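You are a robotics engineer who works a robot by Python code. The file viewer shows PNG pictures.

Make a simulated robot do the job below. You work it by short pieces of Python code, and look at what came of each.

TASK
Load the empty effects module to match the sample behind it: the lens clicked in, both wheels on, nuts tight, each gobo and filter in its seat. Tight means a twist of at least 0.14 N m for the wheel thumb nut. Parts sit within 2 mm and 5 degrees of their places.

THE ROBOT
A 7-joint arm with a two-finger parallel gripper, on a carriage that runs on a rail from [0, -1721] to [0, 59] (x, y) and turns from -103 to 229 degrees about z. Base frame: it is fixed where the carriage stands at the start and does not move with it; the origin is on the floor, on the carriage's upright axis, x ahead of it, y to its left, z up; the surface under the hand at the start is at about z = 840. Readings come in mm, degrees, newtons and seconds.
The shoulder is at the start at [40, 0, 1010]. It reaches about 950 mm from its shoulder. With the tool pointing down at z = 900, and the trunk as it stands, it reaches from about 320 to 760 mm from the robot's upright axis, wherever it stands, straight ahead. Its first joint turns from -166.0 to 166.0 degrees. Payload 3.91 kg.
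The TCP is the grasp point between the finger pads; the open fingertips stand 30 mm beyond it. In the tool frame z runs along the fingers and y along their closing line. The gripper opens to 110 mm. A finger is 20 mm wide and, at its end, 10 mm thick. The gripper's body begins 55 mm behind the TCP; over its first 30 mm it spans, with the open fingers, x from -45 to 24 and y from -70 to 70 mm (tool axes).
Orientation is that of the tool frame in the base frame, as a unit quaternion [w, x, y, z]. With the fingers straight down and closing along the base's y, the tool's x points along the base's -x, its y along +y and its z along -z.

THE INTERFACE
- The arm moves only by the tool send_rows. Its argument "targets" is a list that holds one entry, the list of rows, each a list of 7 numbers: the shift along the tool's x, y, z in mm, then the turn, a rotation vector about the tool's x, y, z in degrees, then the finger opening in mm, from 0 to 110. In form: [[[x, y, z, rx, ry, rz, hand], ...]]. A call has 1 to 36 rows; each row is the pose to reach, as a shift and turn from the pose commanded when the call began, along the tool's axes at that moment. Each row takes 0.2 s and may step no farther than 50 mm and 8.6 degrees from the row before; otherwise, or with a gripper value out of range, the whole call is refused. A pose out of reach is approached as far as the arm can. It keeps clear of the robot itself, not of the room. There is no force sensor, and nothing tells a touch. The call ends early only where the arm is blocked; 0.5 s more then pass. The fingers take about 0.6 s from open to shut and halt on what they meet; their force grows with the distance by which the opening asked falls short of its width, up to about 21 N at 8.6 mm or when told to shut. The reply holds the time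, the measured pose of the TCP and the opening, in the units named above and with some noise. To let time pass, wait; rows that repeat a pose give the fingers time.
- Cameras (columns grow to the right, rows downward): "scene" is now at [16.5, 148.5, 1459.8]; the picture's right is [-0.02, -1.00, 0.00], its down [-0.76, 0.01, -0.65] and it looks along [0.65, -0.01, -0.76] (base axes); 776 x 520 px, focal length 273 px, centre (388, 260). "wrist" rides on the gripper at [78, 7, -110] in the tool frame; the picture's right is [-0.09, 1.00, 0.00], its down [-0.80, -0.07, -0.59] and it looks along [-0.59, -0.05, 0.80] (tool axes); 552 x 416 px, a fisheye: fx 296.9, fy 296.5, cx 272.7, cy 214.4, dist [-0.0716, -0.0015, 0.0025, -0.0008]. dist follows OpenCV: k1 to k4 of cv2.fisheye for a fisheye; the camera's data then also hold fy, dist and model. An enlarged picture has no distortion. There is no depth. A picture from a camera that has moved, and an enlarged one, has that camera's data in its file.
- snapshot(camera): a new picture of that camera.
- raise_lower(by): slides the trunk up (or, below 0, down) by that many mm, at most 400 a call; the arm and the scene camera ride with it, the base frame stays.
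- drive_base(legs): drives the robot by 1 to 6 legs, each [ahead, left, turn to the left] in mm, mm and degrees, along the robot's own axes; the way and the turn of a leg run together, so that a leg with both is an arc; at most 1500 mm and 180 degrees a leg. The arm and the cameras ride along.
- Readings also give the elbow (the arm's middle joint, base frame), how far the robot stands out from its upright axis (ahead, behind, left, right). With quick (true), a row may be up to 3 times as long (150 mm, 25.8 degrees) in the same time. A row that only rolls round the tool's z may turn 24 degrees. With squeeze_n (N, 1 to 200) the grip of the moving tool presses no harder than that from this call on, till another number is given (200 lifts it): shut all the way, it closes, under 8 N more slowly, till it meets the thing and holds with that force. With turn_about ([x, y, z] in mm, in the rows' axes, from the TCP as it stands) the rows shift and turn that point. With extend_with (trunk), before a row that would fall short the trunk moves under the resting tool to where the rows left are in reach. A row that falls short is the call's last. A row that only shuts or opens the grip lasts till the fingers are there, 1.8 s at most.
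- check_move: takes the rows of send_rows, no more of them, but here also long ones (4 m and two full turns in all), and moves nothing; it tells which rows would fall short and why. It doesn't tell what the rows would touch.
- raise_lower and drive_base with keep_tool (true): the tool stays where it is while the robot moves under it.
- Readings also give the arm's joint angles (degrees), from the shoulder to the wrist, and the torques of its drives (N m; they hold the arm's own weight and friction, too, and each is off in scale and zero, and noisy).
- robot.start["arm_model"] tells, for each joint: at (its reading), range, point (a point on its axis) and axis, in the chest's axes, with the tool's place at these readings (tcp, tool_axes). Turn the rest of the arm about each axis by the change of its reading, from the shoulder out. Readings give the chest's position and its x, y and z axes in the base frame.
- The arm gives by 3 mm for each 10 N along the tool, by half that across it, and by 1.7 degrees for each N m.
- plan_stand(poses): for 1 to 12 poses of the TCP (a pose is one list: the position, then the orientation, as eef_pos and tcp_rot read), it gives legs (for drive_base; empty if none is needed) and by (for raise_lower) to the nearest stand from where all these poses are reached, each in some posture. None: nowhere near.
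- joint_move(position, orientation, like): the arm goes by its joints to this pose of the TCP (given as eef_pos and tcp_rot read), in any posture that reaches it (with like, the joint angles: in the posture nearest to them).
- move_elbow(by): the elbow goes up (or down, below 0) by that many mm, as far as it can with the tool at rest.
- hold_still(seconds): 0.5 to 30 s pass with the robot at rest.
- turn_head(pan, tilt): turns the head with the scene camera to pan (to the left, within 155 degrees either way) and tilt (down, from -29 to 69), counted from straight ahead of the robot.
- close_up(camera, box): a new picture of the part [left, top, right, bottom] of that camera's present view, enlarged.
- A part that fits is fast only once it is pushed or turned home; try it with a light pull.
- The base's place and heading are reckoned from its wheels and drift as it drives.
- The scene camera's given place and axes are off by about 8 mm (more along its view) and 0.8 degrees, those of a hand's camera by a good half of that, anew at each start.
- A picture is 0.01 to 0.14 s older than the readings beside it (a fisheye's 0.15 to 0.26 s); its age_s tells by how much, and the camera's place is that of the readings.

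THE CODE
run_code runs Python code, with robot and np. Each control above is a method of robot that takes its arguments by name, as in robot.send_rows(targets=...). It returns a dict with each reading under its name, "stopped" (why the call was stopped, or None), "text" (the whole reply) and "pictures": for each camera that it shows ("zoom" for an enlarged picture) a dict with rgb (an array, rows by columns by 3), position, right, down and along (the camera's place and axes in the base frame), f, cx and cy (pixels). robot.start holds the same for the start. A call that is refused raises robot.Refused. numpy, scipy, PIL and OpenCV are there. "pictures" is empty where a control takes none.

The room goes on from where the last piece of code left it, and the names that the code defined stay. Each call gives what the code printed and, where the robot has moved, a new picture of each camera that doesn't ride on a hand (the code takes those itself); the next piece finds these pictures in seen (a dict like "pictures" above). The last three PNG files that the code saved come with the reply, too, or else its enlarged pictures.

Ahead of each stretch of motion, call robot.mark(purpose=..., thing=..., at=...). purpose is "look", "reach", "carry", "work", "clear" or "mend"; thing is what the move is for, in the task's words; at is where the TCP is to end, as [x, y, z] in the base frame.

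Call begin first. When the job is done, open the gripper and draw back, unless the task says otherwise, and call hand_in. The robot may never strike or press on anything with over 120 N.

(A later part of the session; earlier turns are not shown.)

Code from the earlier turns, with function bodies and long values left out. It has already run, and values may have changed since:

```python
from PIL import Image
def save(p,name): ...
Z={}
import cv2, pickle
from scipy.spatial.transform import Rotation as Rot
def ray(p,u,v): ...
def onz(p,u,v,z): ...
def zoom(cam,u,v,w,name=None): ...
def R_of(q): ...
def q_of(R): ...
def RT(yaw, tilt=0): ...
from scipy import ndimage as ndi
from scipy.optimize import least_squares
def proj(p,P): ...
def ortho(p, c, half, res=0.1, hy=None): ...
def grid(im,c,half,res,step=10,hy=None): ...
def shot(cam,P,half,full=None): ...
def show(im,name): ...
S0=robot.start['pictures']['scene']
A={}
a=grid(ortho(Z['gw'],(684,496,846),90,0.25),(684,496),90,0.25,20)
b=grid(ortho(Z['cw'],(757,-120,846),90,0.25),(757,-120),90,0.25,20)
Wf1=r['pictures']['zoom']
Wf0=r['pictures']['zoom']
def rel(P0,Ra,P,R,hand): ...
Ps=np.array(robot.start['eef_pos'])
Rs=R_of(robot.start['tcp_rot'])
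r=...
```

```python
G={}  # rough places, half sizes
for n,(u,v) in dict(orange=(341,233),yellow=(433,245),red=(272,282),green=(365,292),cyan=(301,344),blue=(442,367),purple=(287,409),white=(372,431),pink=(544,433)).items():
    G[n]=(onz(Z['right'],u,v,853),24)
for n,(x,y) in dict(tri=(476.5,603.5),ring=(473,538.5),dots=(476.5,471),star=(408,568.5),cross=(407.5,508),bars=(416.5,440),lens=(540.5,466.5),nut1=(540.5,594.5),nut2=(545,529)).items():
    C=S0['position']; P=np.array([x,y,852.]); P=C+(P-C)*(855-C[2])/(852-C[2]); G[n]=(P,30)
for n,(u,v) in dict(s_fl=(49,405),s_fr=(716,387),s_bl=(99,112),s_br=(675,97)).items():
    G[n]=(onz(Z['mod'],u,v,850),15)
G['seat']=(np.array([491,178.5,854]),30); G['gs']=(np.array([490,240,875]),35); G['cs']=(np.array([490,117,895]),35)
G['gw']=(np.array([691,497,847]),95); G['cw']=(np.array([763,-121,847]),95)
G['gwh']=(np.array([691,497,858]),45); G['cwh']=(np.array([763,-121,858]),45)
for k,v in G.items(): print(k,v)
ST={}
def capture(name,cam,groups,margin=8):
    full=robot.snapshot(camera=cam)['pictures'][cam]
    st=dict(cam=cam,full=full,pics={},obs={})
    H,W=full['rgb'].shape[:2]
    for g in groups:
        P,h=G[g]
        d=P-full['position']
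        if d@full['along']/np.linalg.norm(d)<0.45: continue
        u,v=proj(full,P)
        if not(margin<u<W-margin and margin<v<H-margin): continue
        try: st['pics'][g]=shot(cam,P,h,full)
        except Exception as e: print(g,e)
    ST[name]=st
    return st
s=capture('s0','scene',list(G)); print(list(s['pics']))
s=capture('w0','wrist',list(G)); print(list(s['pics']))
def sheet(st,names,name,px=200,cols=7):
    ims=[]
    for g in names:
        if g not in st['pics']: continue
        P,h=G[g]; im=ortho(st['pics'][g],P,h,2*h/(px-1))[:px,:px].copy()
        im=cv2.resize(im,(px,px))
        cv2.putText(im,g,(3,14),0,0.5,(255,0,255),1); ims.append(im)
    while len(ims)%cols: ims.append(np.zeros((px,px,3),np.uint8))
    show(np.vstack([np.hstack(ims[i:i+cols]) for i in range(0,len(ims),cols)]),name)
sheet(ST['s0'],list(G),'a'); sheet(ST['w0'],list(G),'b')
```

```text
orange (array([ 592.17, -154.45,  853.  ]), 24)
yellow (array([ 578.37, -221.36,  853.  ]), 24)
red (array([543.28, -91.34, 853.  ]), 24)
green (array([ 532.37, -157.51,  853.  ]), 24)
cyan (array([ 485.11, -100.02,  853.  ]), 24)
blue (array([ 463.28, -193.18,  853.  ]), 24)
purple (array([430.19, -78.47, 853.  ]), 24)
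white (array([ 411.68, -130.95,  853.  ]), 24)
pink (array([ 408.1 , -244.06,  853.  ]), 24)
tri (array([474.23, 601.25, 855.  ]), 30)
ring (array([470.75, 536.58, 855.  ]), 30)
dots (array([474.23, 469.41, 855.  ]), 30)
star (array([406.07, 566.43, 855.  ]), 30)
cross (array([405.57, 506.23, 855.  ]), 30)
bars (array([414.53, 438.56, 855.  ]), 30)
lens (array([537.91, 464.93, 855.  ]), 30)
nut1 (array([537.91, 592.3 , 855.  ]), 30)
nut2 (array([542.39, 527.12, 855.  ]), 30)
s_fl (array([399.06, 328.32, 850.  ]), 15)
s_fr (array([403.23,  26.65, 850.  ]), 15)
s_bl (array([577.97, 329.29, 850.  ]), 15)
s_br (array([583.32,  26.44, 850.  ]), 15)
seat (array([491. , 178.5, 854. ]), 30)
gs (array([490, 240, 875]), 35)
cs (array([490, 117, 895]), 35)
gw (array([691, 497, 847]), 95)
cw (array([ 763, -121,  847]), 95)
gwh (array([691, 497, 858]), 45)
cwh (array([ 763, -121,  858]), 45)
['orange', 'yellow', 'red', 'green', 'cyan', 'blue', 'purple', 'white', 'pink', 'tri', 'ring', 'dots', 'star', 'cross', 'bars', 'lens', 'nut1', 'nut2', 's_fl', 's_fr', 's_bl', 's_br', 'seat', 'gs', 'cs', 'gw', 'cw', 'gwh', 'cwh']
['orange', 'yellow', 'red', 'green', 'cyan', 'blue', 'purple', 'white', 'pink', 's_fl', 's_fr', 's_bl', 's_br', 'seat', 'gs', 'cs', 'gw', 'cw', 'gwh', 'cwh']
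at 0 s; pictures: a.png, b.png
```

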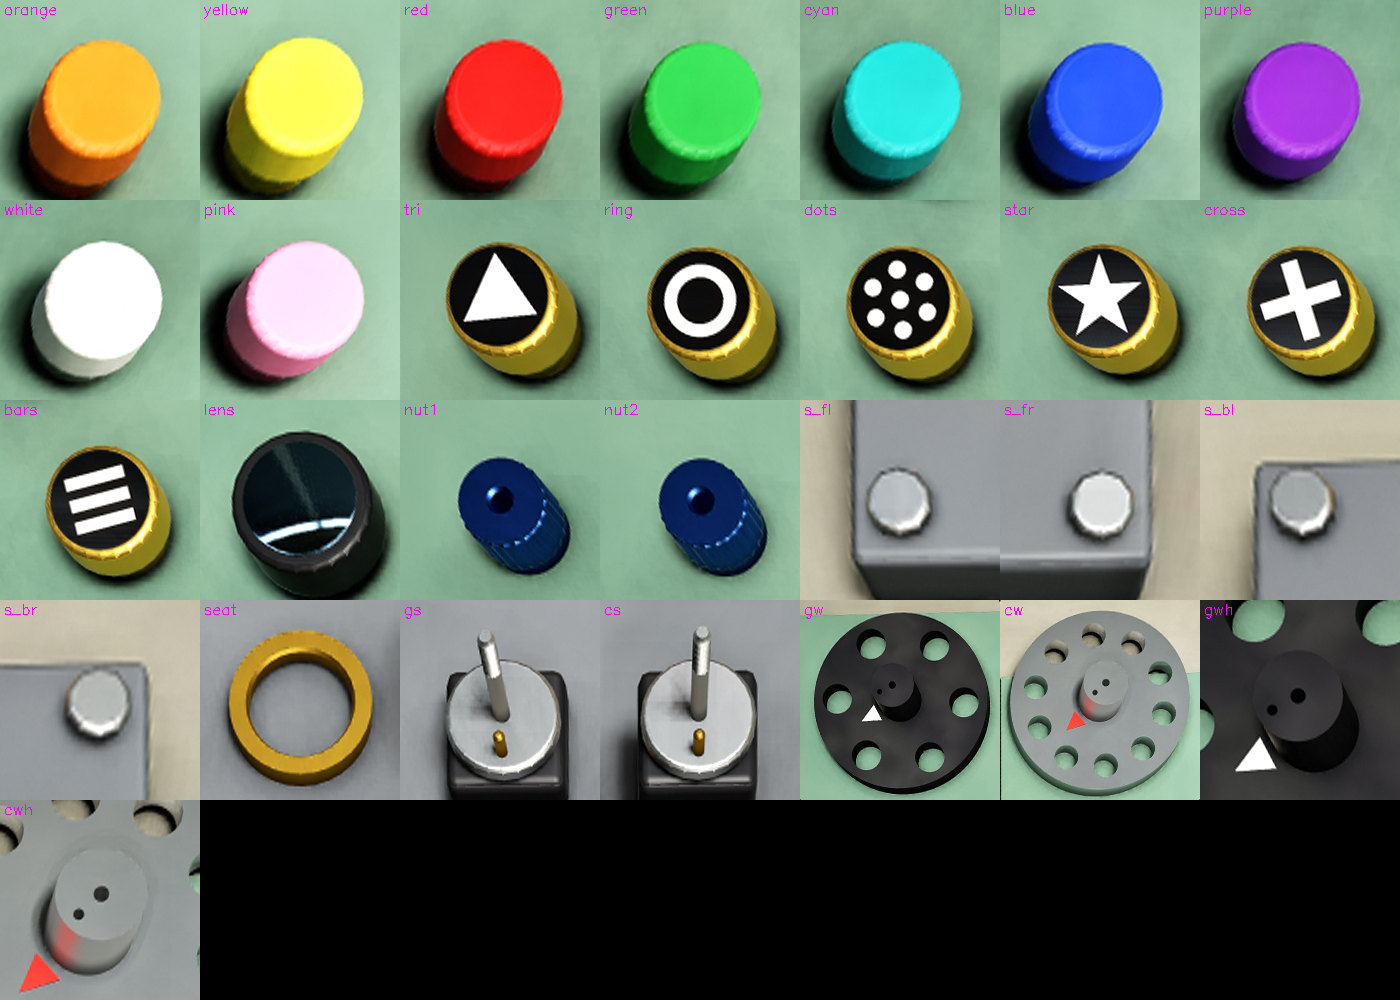

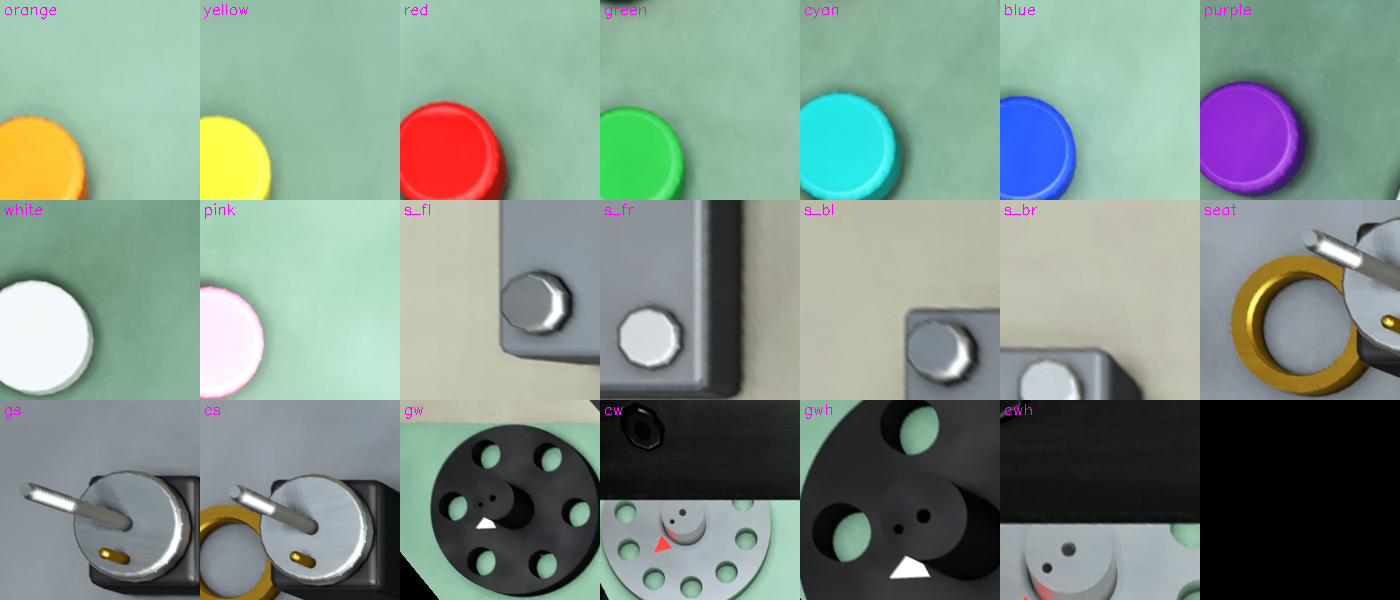

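```python
lib=r'''
def camR(p):
    M=np.array([p['right'],p['down'],p['along']]).T
    U,_,Vt=np.linalg.svd(M); return U@Vt
CAL=dict(wrist=np.zeros(6),scene=np.zeros(6))   # mount error: shift (camera axes, mm), turn (camera axes, deg)
def corr(st,cal=None,d=None):
    p=st['full']; R=st.setdefault('R',camR(p)); c=CAL[st['cam']] if cal is None else cal
    e=c+(st.get('d',0) if d is None else d)
    return p['position']+R@e[:3], R@Rot.from_rotvec(e[3:],degrees=True).as_matrix()
def cp(st,g):
    p=dict(st['pics'][g] if g!='full' else st['full']); C,R=corr(st)
    p['position']=C; p['right'],p['down'],p['along']=R.T
    return p
def sample(p,P,img):
    uv=proj(p,P); 
    return np.stack([ndi.map_coordinates(img[...,k],[uv[...,1],uv[...,0]],order=1,mode='nearest') for k in range(3)],-1)
def edge_circle(p,c,r,arc=None,search=1.5,coarse=0,n=72,pol=0,ax=None,minc=10,skip=None):
    c=np.array(c,float); img=p['rgb'].astype(np.float32)
    dist=np.linalg.norm(c-p['position']); uv=proj(p,np.array([c,c+[1,0,0],c+[0,1,0]])); ppm=np.sqrt(abs(np.linalg.det(uv[1:]-uv[0])))
    img=cv2.GaussianBlur(img,(0,0),0.8)
    away=np.arctan2(*(c-p['position'])[[1,0]])
    a=np.linspace(-np.pi,np.pi,n,endpoint=False) if arc is None else np.radians(np.linspace(arc[0],arc[1],n))
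    a=a+away; D=np.stack([np.cos(a),np.sin(a),0*a],-1)
    def strength(v):
        return np.linalg.norm(v,axis=-1) if pol==0 else pol*v.sum(-1)/1.73
    if coarse:
        h=max(0.35,1.2/ppm); st_=max(0.25,coarse/30)
        o=np.arange(-coarse,coarse+1e-6,st_); O=np.stack(np.meshgrid(o,o,[0],indexing='ij'),-1).reshape(-1,3)
        Dd=D[::2]
        s=strength(sample(p,c+O[:,None]+Dd*(r+h),img)-sample(p,c+O[:,None]+Dd*(r-h),img))
        c=c+O[np.argmax(np.sqrt(np.maximum(s,0)).mean(1))]
    for it in range(2):
        s_=search if it==0 else min(search,max(0.6,2/ppm))
        t=np.linspace(-s_,s_,61); h=max(0.1,0.9/ppm)
        Q=c+D[:,None]*(r+t)[None,:,None]
        s=strength(sample(p,Q+D[:,None]*h,img)-sample(p,Q-D[:,None]*h,img))
        k=s.argmax(1); m=s.max(1)
        w=np.maximum(s-0.7*m[:,None],0)*(abs(t[None]-t[k][:,None])<3*h+0.1); tt=(w*t).sum(1)/(w.sum(1)+1e-9)
        E=c+D*(r+tt)[:,None]; uv=proj(p,E); H,W=img.shape[:2]
        ok=(k>0)&(k<60)&(m>minc)&(uv[:,0]>3)&(uv[:,0]<W-4)&(uv[:,1]>3)&(uv[:,1]<H-4)
        if skip is not None: ok&=~skip(E)
        if ok.sum()<8: return None
        f=least_squares(lambda x:np.r_[np.hypot(*(E[ok,:2]-x[:2]).T)-x[2]],[c[0],c[1],r],loss='cauchy',f_scale=0.1)
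        c[:2]=f.x[:2]; r=f.x[2]
    res=np.hypot(*(E[:,:2]-c[:2]).T)-r; sd=1.48*np.median(abs(res[ok]))
    ok&=abs(res)<max(2.5*sd,0.08)
    R=camR(p); rays=(E[ok]-p['position'])@R; rays/=np.linalg.norm(rays,axis=1)[:,None]
    return dict(c=c,r=r,sd=sd,frac=ok.mean(),rays=rays,E=E[ok],dist=dist)
'''
exec(lib)
# rough first fit from hand-read points
pts={'orange':((104,95),(28,172)),'yellow':((106,93),(15,172)),'red':((105,94),(43,157)),'green':((104,97),(27,163)),'cyan':((104,96),(38,148)),'blue':((105,98),(19,153)),'purple':((104,97),(42,137)),'white':((104,97),(33,137)),'pink':((106,96),(7,143)),
's_fl':((98,99),(131,102)),'s_fr':((102,102),(50,137)),'s_bl':((100,98),(136,149)),'s_br':((98,102),(49,188)),'gwh':((98,96),(124,116)),'seat':((100,101),(100,125))}
obs=[]
for g,uvs in pts.items():
    P,h=G[g]
    for sn,(u,v) in zip(['s0','w0'],uvs):
        Q=P+[h-v*2*h/199,h-u*2*h/199,0]; f=ST[sn]['full']; d=camR(f).T@(Q-f['position']); obs.append((g,sn,d/np.linalg.norm(d)))
names=list(pts)
def res(x):
    cal=dict(scene=x[:6],wrist=x[6:12]); X=x[12:].reshape(-1,3); out=[]
    for g,sn,d in obs:
        C,R=corr(ST[sn],cal[ST[sn]['cam']]); v=R.T@(X[names.index(g)]-C); out+=list(np.cross(v,d)/0.4)
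    out+=list(x[:6]/[5,5,8,.5,.5,.5])+list(x[6:12]/[3,3,4,.3,.3,.3])
    out+=list((X[1:9,2]-X[0,2])/0.2)+list((X[10:13,2]-X[9,2])/0.2)
    return np.array(out)
f=least_squares(res,np.r_[np.zeros(12),np.array([G[g][0] for g in names],float).ravel()])
print(f.x[:6],f.x[6:12],f.cost)
for g,X in zip(names,f.x[12:].reshape(-1,3)): print(g,X)
```

```text
[-2.63  5.11 13.95 -0.3  -0.59  0.77] [-0.93  1.76 -3.62  0.16  0.22  0.02] 6.818532135874386
orange [ 575.61 -135.19  851.19]
yellow [ 561.63 -199.76  851.19]
red [529.85 -74.83 851.18]
green [ 517.4  -138.09  851.2 ]
cyan [473.09 -82.67 851.2 ]
blue [ 449.97 -172.43  851.2 ]
purple [420.12 -61.85 851.2 ]
white [ 401.5  -112.65  851.17]
pink [ 396.57 -221.23  851.21]
s_fl [397.19 337.43 844.95]
s_fr [396.55  40.09 844.97]
s_bl [573.03 337.27 844.96]
s_br [572.3   40.05 844.96]
gwh [688.61 503.92 853.13]
seat [484.37 188.56 848.72]
at 0 s; pictures: none, as the robot has not moved
```

```python
CAL['scene']=f.x[:6].copy(); CAL['wrist']=f.x[6:12].copy()
s0=ST['s0']; C,R=corr(s0); Rn=camR(s0['full'])
for g,(P,h) in list(G.items()):
    d=R@(Rn.T@(np.array(P,float)-s0['full']['position'])); z=P[2]-(2 if g in pts and g[:2]!='s_' and g not in('gwh','seat') else 5)
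    G[g]=(C+d*(z-C[2])/d[2],h)
def capture(name,cam,groups,margin=8):
    full=robot.snapshot(camera=cam)['pictures'][cam]
    st=dict(cam=cam,full=full,pics={},obs={})
    if 'LAST' in globals(): st['tool']=(np.array(LAST['eef_pos']),R_of(LAST['tcp_rot'])); st['open']=LAST['opening']
    fc=cp(st,'full'); H,W=full['rgb'].shape[:2]
    for g in groups:
        P,h=G[g]; d=P-fc['position']
        if d@fc['along']/np.linalg.norm(d)<0.45: continue
        u,v=proj(fc,P)
        if not(margin<u<W-margin and margin<v<H-margin): continue
        try: st['pics'][g]=shot(cam,P,h,fc)
        except Exception as e: print(g,e)
    ST[name]=st
    return st
def sheet(st,names,name,px=200,cols=7):
    ims=[]
    for g in names:
        if g not in st['pics']: continue
        P,h=G[g]; im=cv2.resize(ortho(cp(st,g),P,h,2*h/(px-1)),(px,px))
        cv2.putText(im,g,(3,14),0,0.5,(255,0,255),1); ims.append(im)
    while len(ims)%cols: ims.append(np.zeros((px,px,3),np.uint8))
    show(np.vstack([np.hstack(ims[i:i+cols]) for i in range(0,len(ims),cols)]),name)
LAST=robot.start
capture('w0','wrist',list(G))
robot.mark(purpose='reach',thing='lens',at=[456,2,1184])
LAST=robot.drive_base(legs=[[0,59,0],[0,0,20]])
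print(LAST['text'])
capture('w1','wrist',list(G)); capture('s1','scene',list(G))
sheet(ST['w1'],list(G),'a'); sheet(ST['s1'],list(G),'b')
```

```text
time_s: 2.1
eef_pos: [456.3, 2.7, 1182.4]
tcp_rot: [-0.001, -0.173, 0.985, -0.001]
opening: 109.9
joint angles: [6.7, 4.3, -24.6, 91.8, 1.7, 84.4, -31.4]
joint torques: [-0.48, -9.74, 0.73, -7.46, 0.19, -0.04, -0.15]
elbow: [103.1, 70.7, 1385.5]
trunk travel left (down, up): [-455.0, 135.0]
robot x, y, heading: [1.0, 59.3, 19.9]
stands out: [463.0, 792.0, 242.0, 1910.0]
chest position: [0.8, 58.3, 1011.2]
chest axes: [[0.9395, 0.3425, 0.0], [-0.3425, 0.9395, -0.0001], [0.0, 0.0001, 1.0]]
head pan, tilt: [-1.0, 49.8]
at 2 s; pictures: scene, a.png, b.png
```

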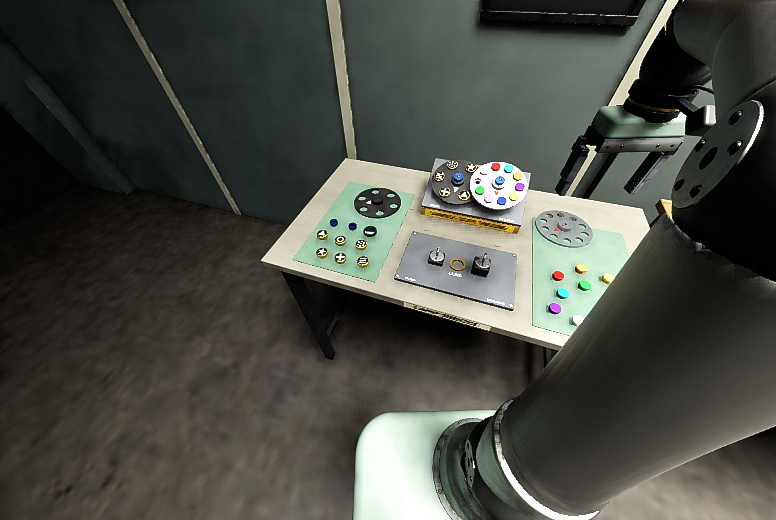

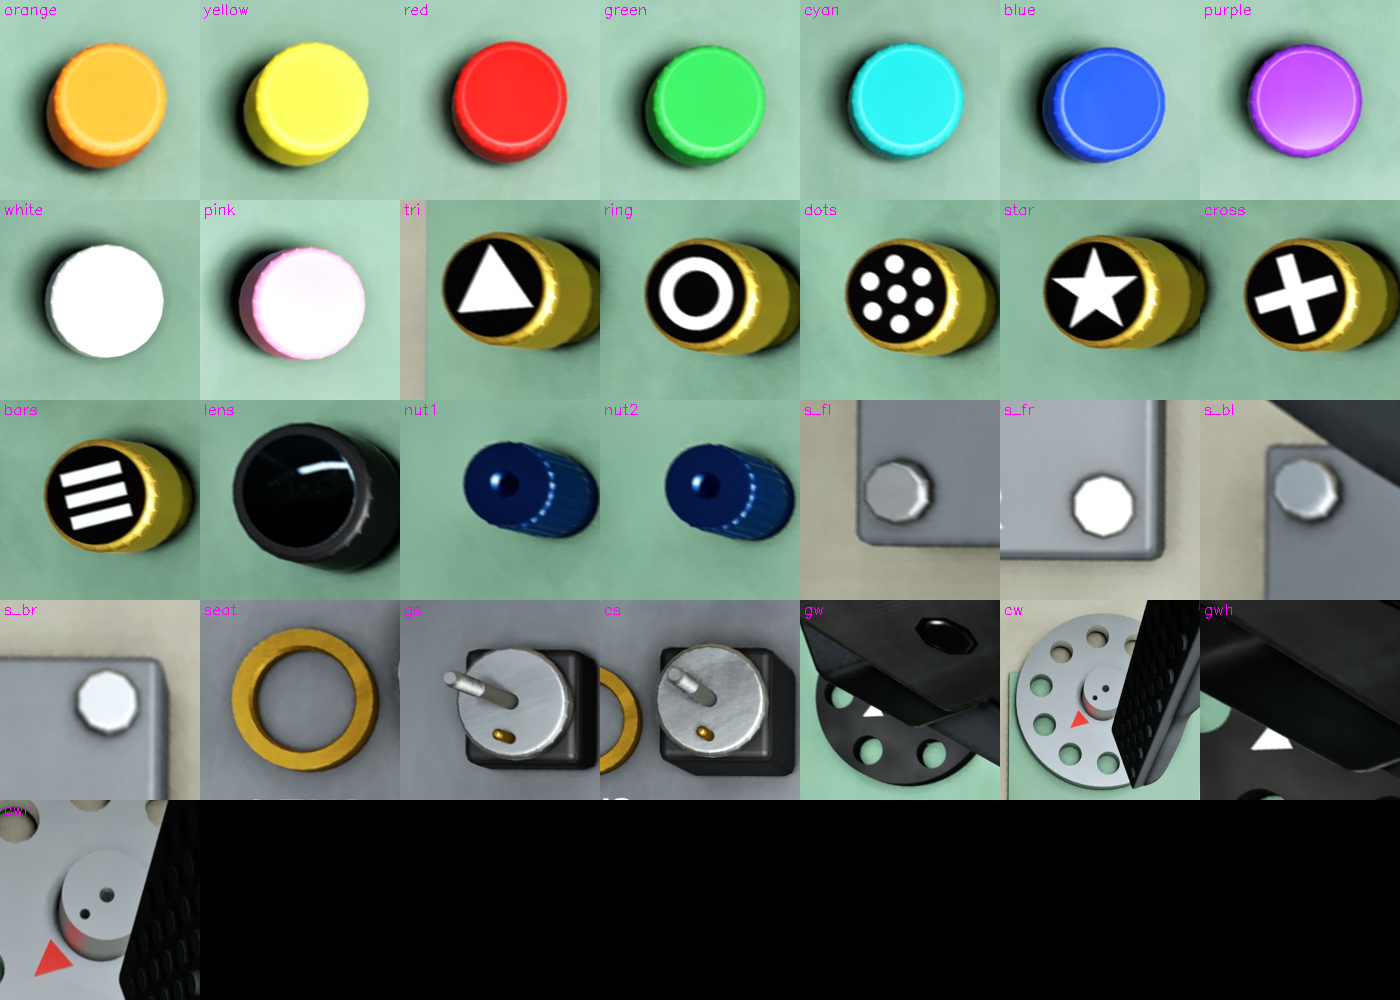

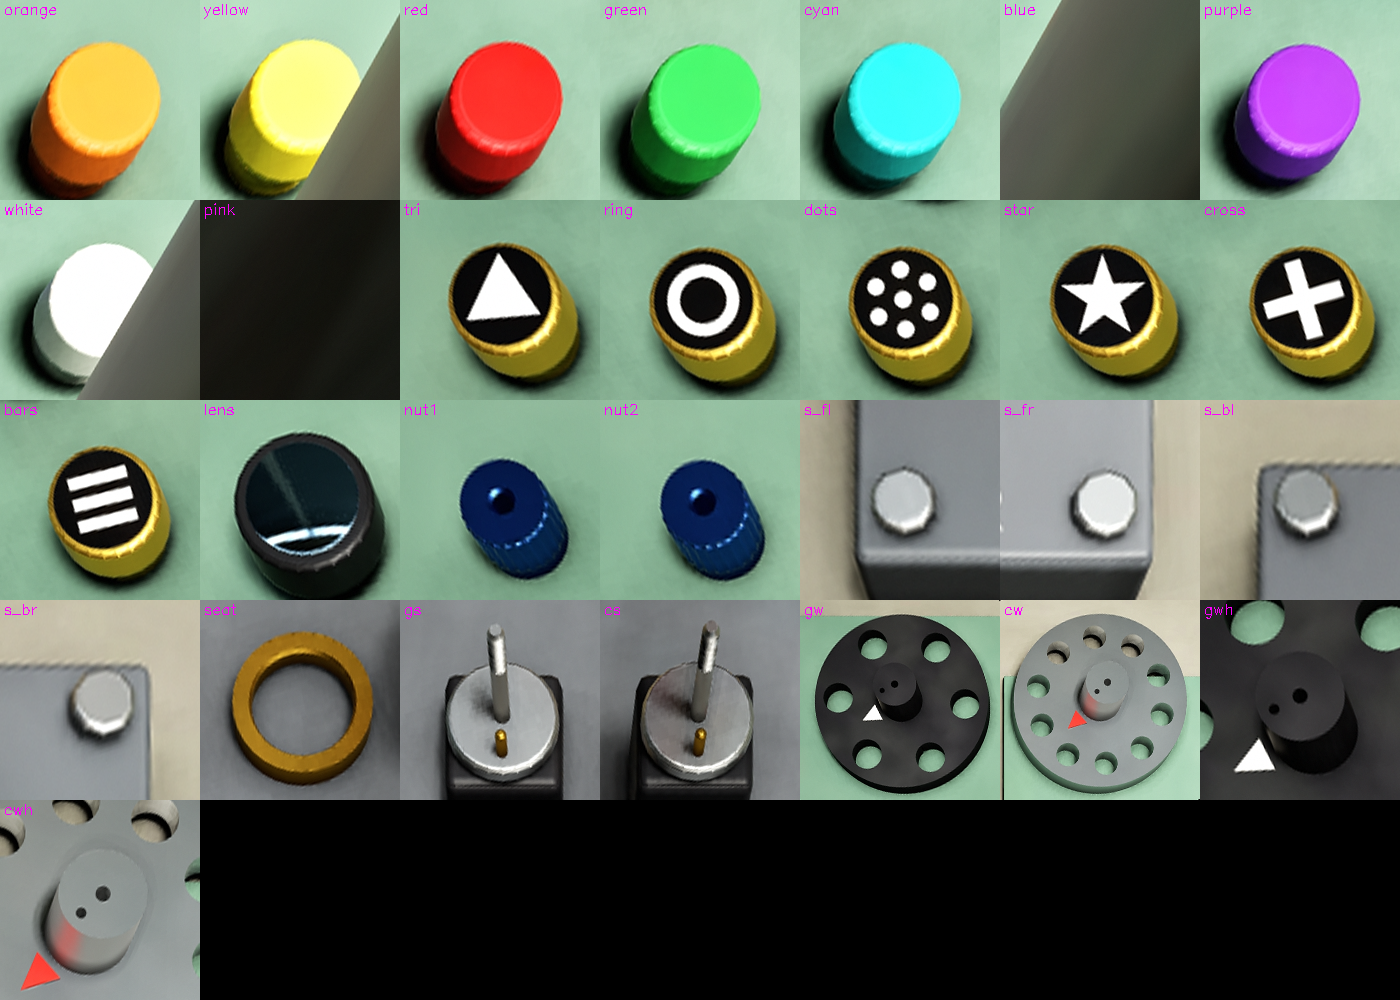

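```python
print(ST['w0']['full']['position'],ST['w1']['full']['position'])
lib2=r'''
from scipy.spatial.transform import Slerp
def meas(r=None):
    r=r or LAST; return np.array(r['eef_pos'],float),R_of(r['tcp_rot'])
def ang(Ra,Rb): return np.degrees(Rot.from_matrix(Ra.T@Rb).magnitude())
def yawof(R): return np.degrees(np.arctan2(-R[0,1],R[1,1]))
def plan(wps,blend=35,vmax=42,wmax=7.5,acc=14,vend=None):
    # wps: (P,R,hand); a smooth way through them, corners rounded, eased at both ends
    W=[(CMD['P'],CMD['R'],CMD['h'])]+[(np.array(p,float),r,h) for p,r,h in wps]
    n=len(W); L=[max(np.linalg.norm(W[i+1][0]-W[i][0]),ang(W[i][1],W[i+1][1])*vmax/wmax,1e-3) for i in range(n-1)]
    cum=np.r_[0,np.cumsum(L)]; sl=Slerp(cum,Rot.from_matrix([w[1] for w in W]))
    Ps=np.array([w[0] for w in W]); hs=[w[2] for w in W]
    lin=lambda s:np.array([np.interp(s,cum,Ps[:,k]) for k in range(3)])
    def at(s):
        P=lin(s); R=sl(min(max(s,0),cum[-1])).as_matrix()
        for i in range(1,n-1):
            b=min(blend,L[i-1]/2,L[i]/2)
            if abs(s-cum[i])<b:
                t=(s-cum[i]+b)/(2*b); P=(1-t)**2*lin(cum[i]-b)+2*t*(1-t)*Ps[i]+t*t*lin(cum[i]+b)
        return P,R,float(np.interp(s,cum,hs))
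    T=cum[-1]; ae=vend or acc
    for N in range(1,400):
        k=np.arange(1,N+1); v=np.minimum(np.minimum(k*acc,(N+1-k)*ae*(1+0.25*(N-k))),vmax)
        if v.sum()>=T: break
    return [at(s) for s in np.cumsum(v)*T/v.sum()]
LOG=[]
def send(poses,**kw):
    global LAST
    for i in range(0,len(poses),36):
        ch=poses[i:i+36]
        rows=[rel(CMD['P'],CMD['R'],P,R,h) for P,R,h in ch]
        LAST=robot.send_rows(targets=[rows],**kw)
        CMD.update(P=np.array(ch[-1][0],float),R=ch[-1][1],h=ch[-1][2])
        LOG.append((dict(CMD),{k:v for k,v in LAST.items() if k!='pictures'}))
        if LAST['stopped']: print('STOPPED',LAST['stopped']); print(LAST['text']); raise RuntimeError('stopped')
    rep()
def rep():
    P,R=meas()
    print('t %.1f'%LAST['time_s'],'cmd',CMD['P'],'yaw %.1f'%yawof(CMD['R']),'err',P-CMD['P'],Rot.from_matrix(R@CMD['R'].T).as_rotvec(degrees=True),'open',LAST['opening'],'q',LAST['joint angles'],'tq',LAST['joint torques'])
def check(wps):
    r=robot.check_move(targets=[[rel(CMD['P'],CMD['R'],P,R,h) for P,R,h in wps]]); return r['text']
def go(wps,sq=None,**kw):
    poses=plan(wps,**kw)
    t=check(poses[::max(1,-(-len(poses)//30))][:-1]+poses[-1:])
    if 'every row' not in t: raise RuntimeError(t)
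    send(poses,**({'squeeze_n':sq} if sq else {}))
def mark(purpose,thing,at): robot.mark(purpose=purpose,thing=thing,at=[round(float(a),1) for a in at])
'''
exec(lib2)
CMD=dict(P=np.array([456.5,2.2,1183.3]),R=RT(20.0),h=110.)
mark('reach','lens',[533,470,870])
go([([495,200,1030],RT(30),85)])
capture('w2','wrist',list(G))
save(ST['w2']['full'],'w.png'); sheet(ST['w2'],list(G),'a')
print(ST['w2']['full']['position'])
```

```text
[ 331.2 -203.9 1292.4] [ 380.9  -18.7 1293.9]
t 4.4 cmd [ 495.  200. 1030.] yaw 30.0 err [-1.  -1.6  1.1] [-0.22 -0.06  0.02] open 84.8 q [-6.3, 15.7, -12.9, 101.8, 3.8, 63.0, -18.0] tq [-0.96, -13.75, 0.34, -6.77, 0.09, -0.11, -0.09]
[ 424.   165.9 1139.6]
at 4 s; pictures: scene, w.png, a.png
```

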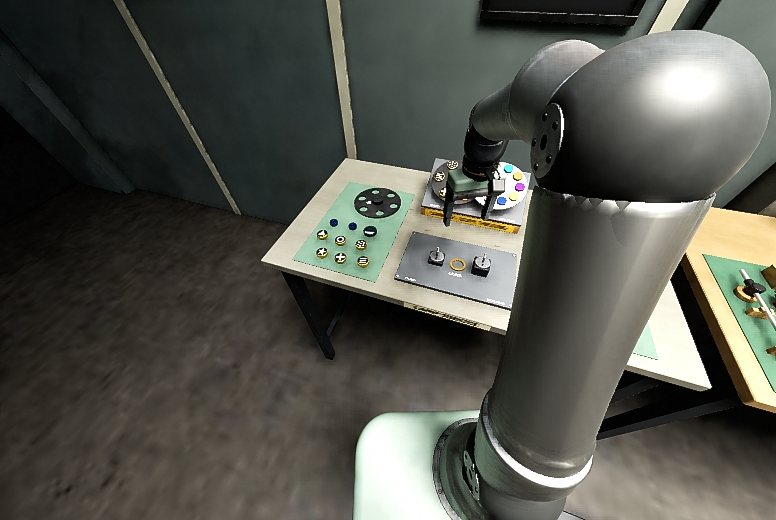

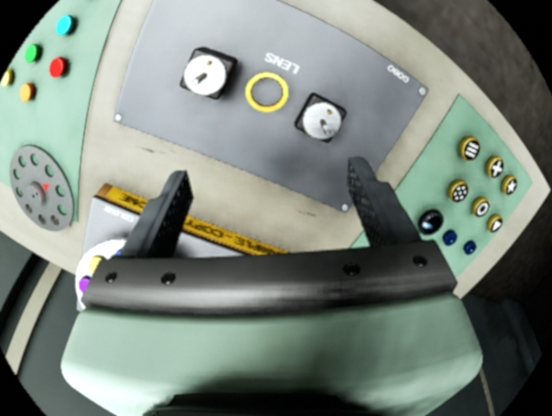

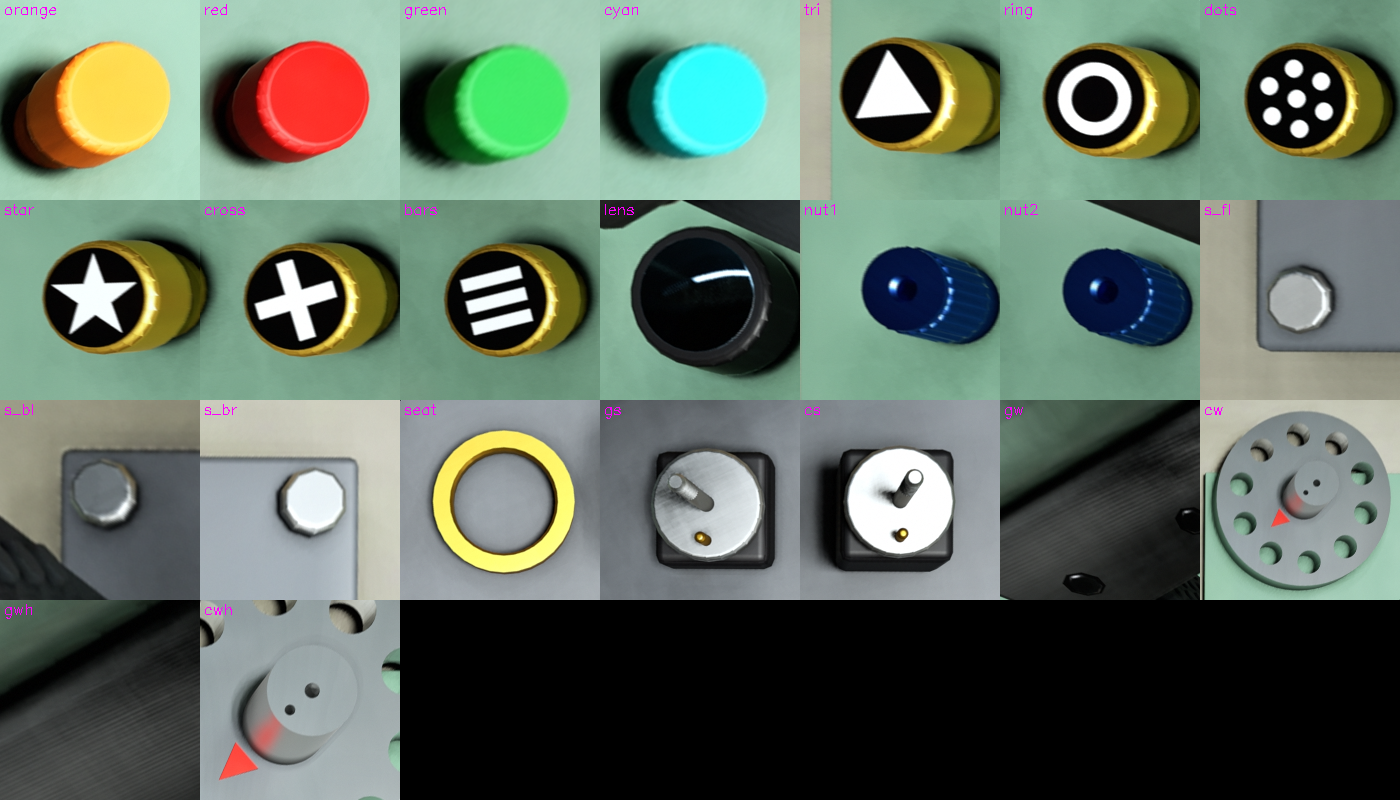

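```python
for n,yw in [('w0',0),('w1',20),('w2',30)]:
    p=ST[n]['full']; P,R=ST[n]['tool']; M=RT(yw).T@camR(p)
    print(n,np.round(M.T,4).tolist(), RT(yw).T@(p['position']-P), LAST['chest position'])
lib3=r'''
F={}; PAR={}
def feat(name,g,c,r,arc=None,pol=0,ck=None,zk=None,rk=None,w=1.0):
    ck=ck or name; zk=zk or name; rk=rk or name
    PAR.setdefault('x:'+ck,c[0]); PAR.setdefault('y:'+ck,c[1]); PAR.setdefault('z:'+zk,c[2]); PAR.setdefault('r:'+rk,r)
    F[name]=dict(g=g,arc=arc,pol=pol,keys=['x:'+ck,'y:'+ck,'z:'+zk,'r:'+rk],w=w)
def fv(name): 
    v=[PAR[k] for k in F[name]['keys']]; return np.array(v[:3]),v[3]
def observe(sn,names=None,coarse=2.0,search=0.8,verbose=False,minfrac=0.6):
    st=ST[sn]; out=[]
    for n in names or F:
        ft=F[n]
        if ft['g'] not in st['pics']: continue
        c,r=fv(n); p=cp(st,ft['g'])
        e=edge_circle(p,c,r,ft['arc'],search,coarse,n=48,pol=ft['pol'])
        good=e is not None and e['frac']>minfrac and e['sd']<0.12+e['dist']*1e-4 and abs(e['r']-r)<0.7
        if e is not None and verbose: print(sn,n,'ok' if good else 'BAD',e['c']-c,'dr %.2f sd %.2f fr %.2f'%(e['r']-r,e['sd'],e['frac']))
        if good:
            Rc=camR(st['full']); rays=(e['E']-p['position'])@camR(p); rays/=np.linalg.norm(rays,axis=1)[:,None]
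            st['obs'][n]=dict(rays=rays[np.linspace(0,len(rays)-1,min(12,len(rays))).astype(int)],dist=e['dist'],all=rays); out.append(n)
        else: st['obs'].pop(n,None)
    return out
def ores(C,R,o,c,r):
    D=o['rays']@R.T; t=(c[2]-C[2])/D[:,2]; E=C[:2]+D[:,:2]*t[:,None]
    return np.hypot(*(E-c[:2]).T)-r
def ba(stations=None,free=None,cal=True,verbose=True):
    from scipy.sparse import lil_matrix
    sts=[s for s in (stations or ST) if ST[s]['obs'] or not stations and False]
    keys=sorted({k for s in sts for n in ST[s]['obs'] for k in F[n]['keys'] if free is None or k in free or n in free})
    ix={k:12+i for i,k in enumerate(keys)}; o0=12+len(keys)
    x0=np.r_[CAL['scene'],CAL['wrist'],[PAR[k] for k in keys],np.concatenate([ST[s].get('d',np.zeros(6)) for s in sts])]
    def res(x,sp=None):
        out=[]; dep=[]
        for i,s in enumerate(sts):
            st=ST[s]; a=0 if st['cam']=='scene' else 6; d=x[o0+6*i:o0+6*i+6]
            C,R=corr(st,x[a:a+6],d); base=list(range(a,a+6))+list(range(o0+6*i,o0+6*i+6))
            for n,o in st['obs'].items():
                v=[x[ix[k]] if k in ix else PAR[k] for k in F[n]['keys']]
                out.append(ores(C,R,o,np.array(v[:3]),v[3])*F[n]['w']/(0.12+o['dist']*3e-4)); dep.append(base+[ix[k] for k in F[n]['keys'] if k in ix])
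            out.append(np.repeat((d-st.get('d0',0))/st.get('sig',SIG)/2,4)); dep.append(base)
        if cal: out.append(np.repeat(x[:12]/[5,5,10,.5,.5,.5,3,3,4,.35,.35,.35]/2,4))
        else: out.append(np.repeat((x[:12]-x0[:12])/0.002,4))
        dep.append(list(range(12)))
        out.append((x[12:o0]-x0[12:o0])/30); dep.append(list(range(12,o0)))
        return out,dep
    out,dep=res(x0); S=lil_matrix((sum(map(len,out)),len(x0)),dtype=int); r=0
    for o,dp in zip(out[:-1],dep[:-1]):
        S[r:r+len(o),dp]=1; r+=len(o)
    for j in range(o0-12): S[r+j,12+j]=1
    from scipy.optimize._numdiff import approx_derivative, group_columns
    gr=group_columns(S); fun=lambda x:np.concatenate(res(x)[0]); x=x0.copy()
    for it in range(6):
        f0=fun(x); J=approx_derivative(fun,x,method='2-point',abs_step=1e-4,f0=f0,sparsity=(S,gr)).toarray()
        w=1/np.sqrt(1+(f0/1.5)**2); w[-(48+o0-12):]=1
        H=(J*w[:,None]).T@(J*w[:,None]); x=x-np.linalg.solve(H,(J*w[:,None]).T@(f0*w))
    sd=np.sqrt(np.diag(np.linalg.inv(H)))
    if cal: CAL['scene']=x[:6].copy(); CAL['wrist']=x[6:12].copy()
    for k in keys: PAR[k]=x[ix[k]]; SD[k]=sd[ix[k]]
    for i,s in enumerate(sts): ST[s]['d']=x[o0+6*i:o0+6*i+6].copy()
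    if verbose:
        print('scene',x[:6],'wrist',x[6:12],'+-',sd[6:12])
        for s in sts[-8:]:
            st=ST[s]; C,R=corr(st); rs={n:np.sqrt(np.mean(ores(C,R,o,*fv(n))**2)) for n,o in st['obs'].items()}
            print(s,len(rs),'d',st['d'],'rms %.2f'%np.mean(list(rs.values())),{n:round(float(v),2) for n,v in rs.items() if v>0.25})
SD={}; SIG=np.array([.7,.7,.7,.1,.1,.1])
'''
exec(lib3)
FIL=['orange','yellow','red','green','cyan','blue','purple','white','pink']; GOB=['tri','ring','dots','star','cross','bars']
for g in FIL: feat(g,g,G[g][0]+[0,-1,0],13.8,arc=(-80,80),zk='fil',rk='fil')
for g in GOB: feat(g,g,G[g][0]+[0,0,1],14.9,pol=1,zk='gob',rk='gob')
feat('seat_o','seat',G['seat'][0],21.2,arc=(-80,80),ck='seat',zk='seat')
feat('seat_i','seat',G['seat'][0],15.8,arc=(100,260),ck='seat',zk='seat')
for g in ['s_fl','s_fr','s_bl','s_br']: feat(g,g,G[g][0],4.8,arc=(-85,85),zk='scr',rk='scr',w=0.4)
for s in ['s0','w0','s1','w1']: ST[s]['sig']=np.array([1.5,1.5,1,.2,.2,.2]) if s[1]=='0' else SIG
for s in ST: print(s,observe(s,coarse=4,verbose=s=='w2'))
```

```text
w0 [[-0.0862, 0.9963, 0.0001], [-0.8002, -0.0692, -0.5957], [-0.5935, -0.0515, 0.8032]] [  77.6    5.8 -108.7] [0.7, 58.2, 1011.2]
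w1 [[-0.0883, 0.9961, 0.0004], [-0.8013, -0.0708, -0.5941], [-0.5918, -0.0528, 0.8044]] [  78.17    5.68 -111.5 ] [0.7, 58.2, 1011.2]
w2 [[-0.0848, 0.9964, 0.0018], [-0.8018, -0.0671, -0.5938], [-0.5915, -0.0518, 0.8046]] [  76.87    6.85 -108.5 ] [0.7, 58.2, 1011.2]
s0 ['orange', 'yellow', 'red', 'green', 'cyan', 'blue', 'purple', 'white', 'pink', 'tri', 'ring', 'dots', 'star', 'cross', 'bars', 'seat_o', 'seat_i', 's_fl', 's_fr']
w0 ['orange', 'yellow', 'red', 'green', 'cyan', 'blue', 'purple', 'white', 'pink', 'seat_o', 'seat_i', 's_fl', 's_fr', 's_bl']
w1 ['orange', 'yellow', 'red', 'green', 'cyan', 'blue', 'purple', 'white', 'pink', 'tri', 'ring', 'dots', 'star', 'cross', 'bars', 'seat_o', 'seat_i', 's_fl', 's_fr', 's_br']
s1 ['orange', 'yellow', 'red', 'green', 'cyan', 'purple', 'white', 'tri', 'ring', 'dots', 'star', 'cross', 'bars', 'seat_o', 'seat_i', 's_fl', 's_fr']
w2 orange ok [ 0.66 -2.47  0.  ] dr -0.36 sd 0.08 fr 1.00
w2 red ok [ 0.67 -2.13  0.  ] dr -0.28 sd 0.03 fr 0.98
w2 green ok [-0.28 -1.84  0.  ] dr -0.22 sd 0.05 fr 0.94
w2 cyan ok [ 0.09 -1.62  0.  ] dr -0.46 sd 0.04 fr 0.94
w2 tri ok [1.79 0.9  0.  ] dr 0.08 sd 0.08 fr 0.67
w2 ring ok [0.15 0.15 0.  ] dr 0.10 sd 0.06 fr 0.73
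w2 dots ok [ 0.15 -0.21  0.  ] dr 0.08 sd 0.06 fr 0.77
w2 star ok [0.74 0.17 0.  ] dr 0.09 sd 0.09 fr 0.75
w2 cross ok [-0.05 -0.08  0.  ] dr 0.06 sd 0.05 fr 0.81
w2 bars ok [-0.13 -0.05  0.  ] dr 0.04 sd 0.04 fr 0.90
w2 seat_o ok [-0.45 -1.15  0.  ] dr 0.13 sd 0.03 fr 1.00
w2 seat_i ok [-0.45 -1.15  0.  ] dr 0.45 sd 0.03 fr 1.00
w2 s_fl ok [-0.17  0.33  0.  ] dr -0.60 sd 0.07 fr 0.98
w2 s_bl BAD [3.01 1.24 0.  ] dr -0.02 sd 0.19 fr 0.69
w2 s_br ok [ 0.01 -2.29  0.  ] dr -0.55 sd 0.07 fr 1.00
w2 ['orange', 'red', 'green', 'cyan', 'tri', 'ring', 'dots', 'star', 'cross', 'bars', 'seat_o', 'seat_i', 's_fl', 's_br']
at 4 s; pictures: none, as the robot has not moved
```

```python
import time; t=time.time()
ba()
for s in ST: observe(s,coarse=1)
ba(); print(time.time()-t)
for n in F: print(n,*fv(n),[round(SD.get(k,-1),2) for k in F[n]['keys']])
def multi(g,c,half,sts,name,res=None,step=5):
    res=res or 2*half/440
    ims=[]
    for s in sts:
        if g in ST[s]['pics']:
            im=grid(ortho(cp(ST[s],g),c,half,res),c,half,res,step); cv2.putText(im,s,(im.shape[1]-50,im.shape[0]-8),0,0.6,(255,0,255),2); ims.append(im)
    cols=min(3,len(ims))
    while len(ims)%cols: ims.append(ims[0]*0)
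    show(np.vstack([np.hstack(ims[i:i+cols]) for i in range(0,len(ims),cols)]),name)
multi('gs',(484,249,866),32,list(ST),'a'); multi('cs',(484,127,886),32,list(ST),'b')
```

```text
scene [-1.45  5.5  14.85 -0.27 -0.57  0.74] wrist [-0.91  1.18 -3.36  0.24  0.35 -0.16] +- [2.22 2.37 3.24 0.09 0.13 0.17]
s0 19 d [-0.26  0.11  0.18  0.01  0.01  0.02] rms 0.07 {}
w0 14 d [-0.39  0.68 -1.    0.   -0.1   0.15] rms 0.14 {'s_fl': 0.4, 's_bl': 0.55}
w1 20 d [ 0.42  0.05  0.21 -0.04  0.02 -0.11] rms 0.08 {'tri': 0.28, 'star': 0.26}
s1 17 d [ 0.03  0.08 -0.02 -0.01 -0.02  0.03] rms 0.08 {}
w2 14 d [-0.38 -0.13  0.13  0.06  0.04  0.05] rms 0.07 {}
scene [-1.22  5.59 14.76 -0.25 -0.57  0.76] wrist [-1.09  1.11 -3.62  0.24  0.35 -0.14] +- [2.22 2.37 3.24 0.09 0.13 0.17]
s0 21 d [-0.17  0.12  0.19  0.01 -0.    0.02] rms 0.09 {'s_bl': 0.57}
w0 14 d [-0.38  0.54 -0.93 -0.01 -0.1   0.16] rms 0.11 {'s_fl': 0.45}
w1 21 d [ 0.4   0.05  0.24 -0.04  0.02 -0.11] rms 0.08 {'tri': 0.25, 's_bl': 0.3}
s1 18 d [ 0.01  0.08 -0.02 -0.01 -0.02  0.02] rms 0.08 {}
w2 13 d [-0.37 -0.11  0.07  0.06  0.03  0.05] rms 0.07 {}
3.7378828525543213
orange [ 574.23 -135.61  852.21] 13.424955759823726 [np.float64(3.06), np.float64(2.77), np.float64(3.66), np.float64(0.06)]
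yellow [ 560.32 -200.04  852.21] 13.424955759823726 [np.float64(3.1), np.float64(2.82), np.float64(3.66), np.float64(0.06)]
red [528.44 -75.44 852.21] 13.424955759823726 [np.float64(2.88), np.float64(2.59), np.float64(3.66), np.float64(0.06)]
green [ 516.23 -138.5   852.21] 13.424955759823726 [np.float64(2.91), np.float64(2.64), np.float64(3.66), np.float64(0.06)]
cyan [471.88 -83.23 852.21] 13.424955759823726 [np.float64(2.74), np.float64(2.47), np.float64(3.66), np.float64(0.06)]
blue [ 449.02 -172.88  852.21] 13.424955759823726 [np.float64(2.79), np.float64(2.54), np.float64(3.66), np.float64(0.06)]
purple [418.88 -62.31 852.21] 13.424955759823726 [np.float64(2.59), np.float64(2.34), np.float64(3.66), np.float64(0.06)]
white [ 400.6  -113.04  852.21] 13.424955759823726 [np.float64(2.6), np.float64(2.36), np.float64(3.66), np.float64(0.06)]
pink [ 395.52 -221.63  852.21] 13.424955759823726 [np.float64(2.74), np.float64(2.52), np.float64(3.66), np.float64(0.06)]
tri [474.04 604.87 853.55] 14.827964075654691 [np.float64(3.11), np.float64(3.14), np.float64(3.65), np.float64(0.06)]
ring [468.1  539.86 853.55] 14.827964075654691 [np.float64(2.98), np.float64(2.96), np.float64(3.65), np.float64(0.06)]
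dots [470.69 473.08 853.55] 14.827964075654691 [np.float64(2.88), np.float64(2.81), np.float64(3.65), np.float64(0.06)]
star [405.74 569.94 853.55] 14.827964075654691 [np.float64(2.9), np.float64(2.92), np.float64(3.65), np.float64(0.06)]
cross [403.83 509.98 853.55] 14.827964075654691 [np.float64(2.79), np.float64(2.76), np.float64(3.65), np.float64(0.06)]
bars [411.73 443.01 853.55] 14.827964075654691 [np.float64(2.71), np.float64(2.63), np.float64(3.65), np.float64(0.06)]
seat_o [482.67 186.85 851.32] 21.080977729699857 [np.float64(2.66), np.float64(2.43), np.float64(3.66), np.float64(0.1)]
seat_i [482.67 186.85 851.32] 16.039386644019597 [np.float64(2.66), np.float64(2.43), np.float64(3.66), np.float64(0.09)]
s_fl [395.52 334.89 847.92] 4.184562003559548 [np.float64(2.55), np.float64(2.42), np.float64(3.67), np.float64(0.11)]
s_fr [394.93  39.25 847.92] 4.184562003559548 [np.float64(2.47), np.float64(2.23), np.float64(3.67), np.float64(0.11)]
s_bl [572.66 336.45 847.92] 4.184562003559548 [np.float64(3.0), np.float64(2.82), np.float64(3.67), np.float64(0.11)]
s_br [569.83  38.89 847.92] 4.184562003559548 [np.float64(2.92), np.float64(2.63), np.float64(3.67), np.float64(0.11)]
at 4 s; pictures: a.png, b.png
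```

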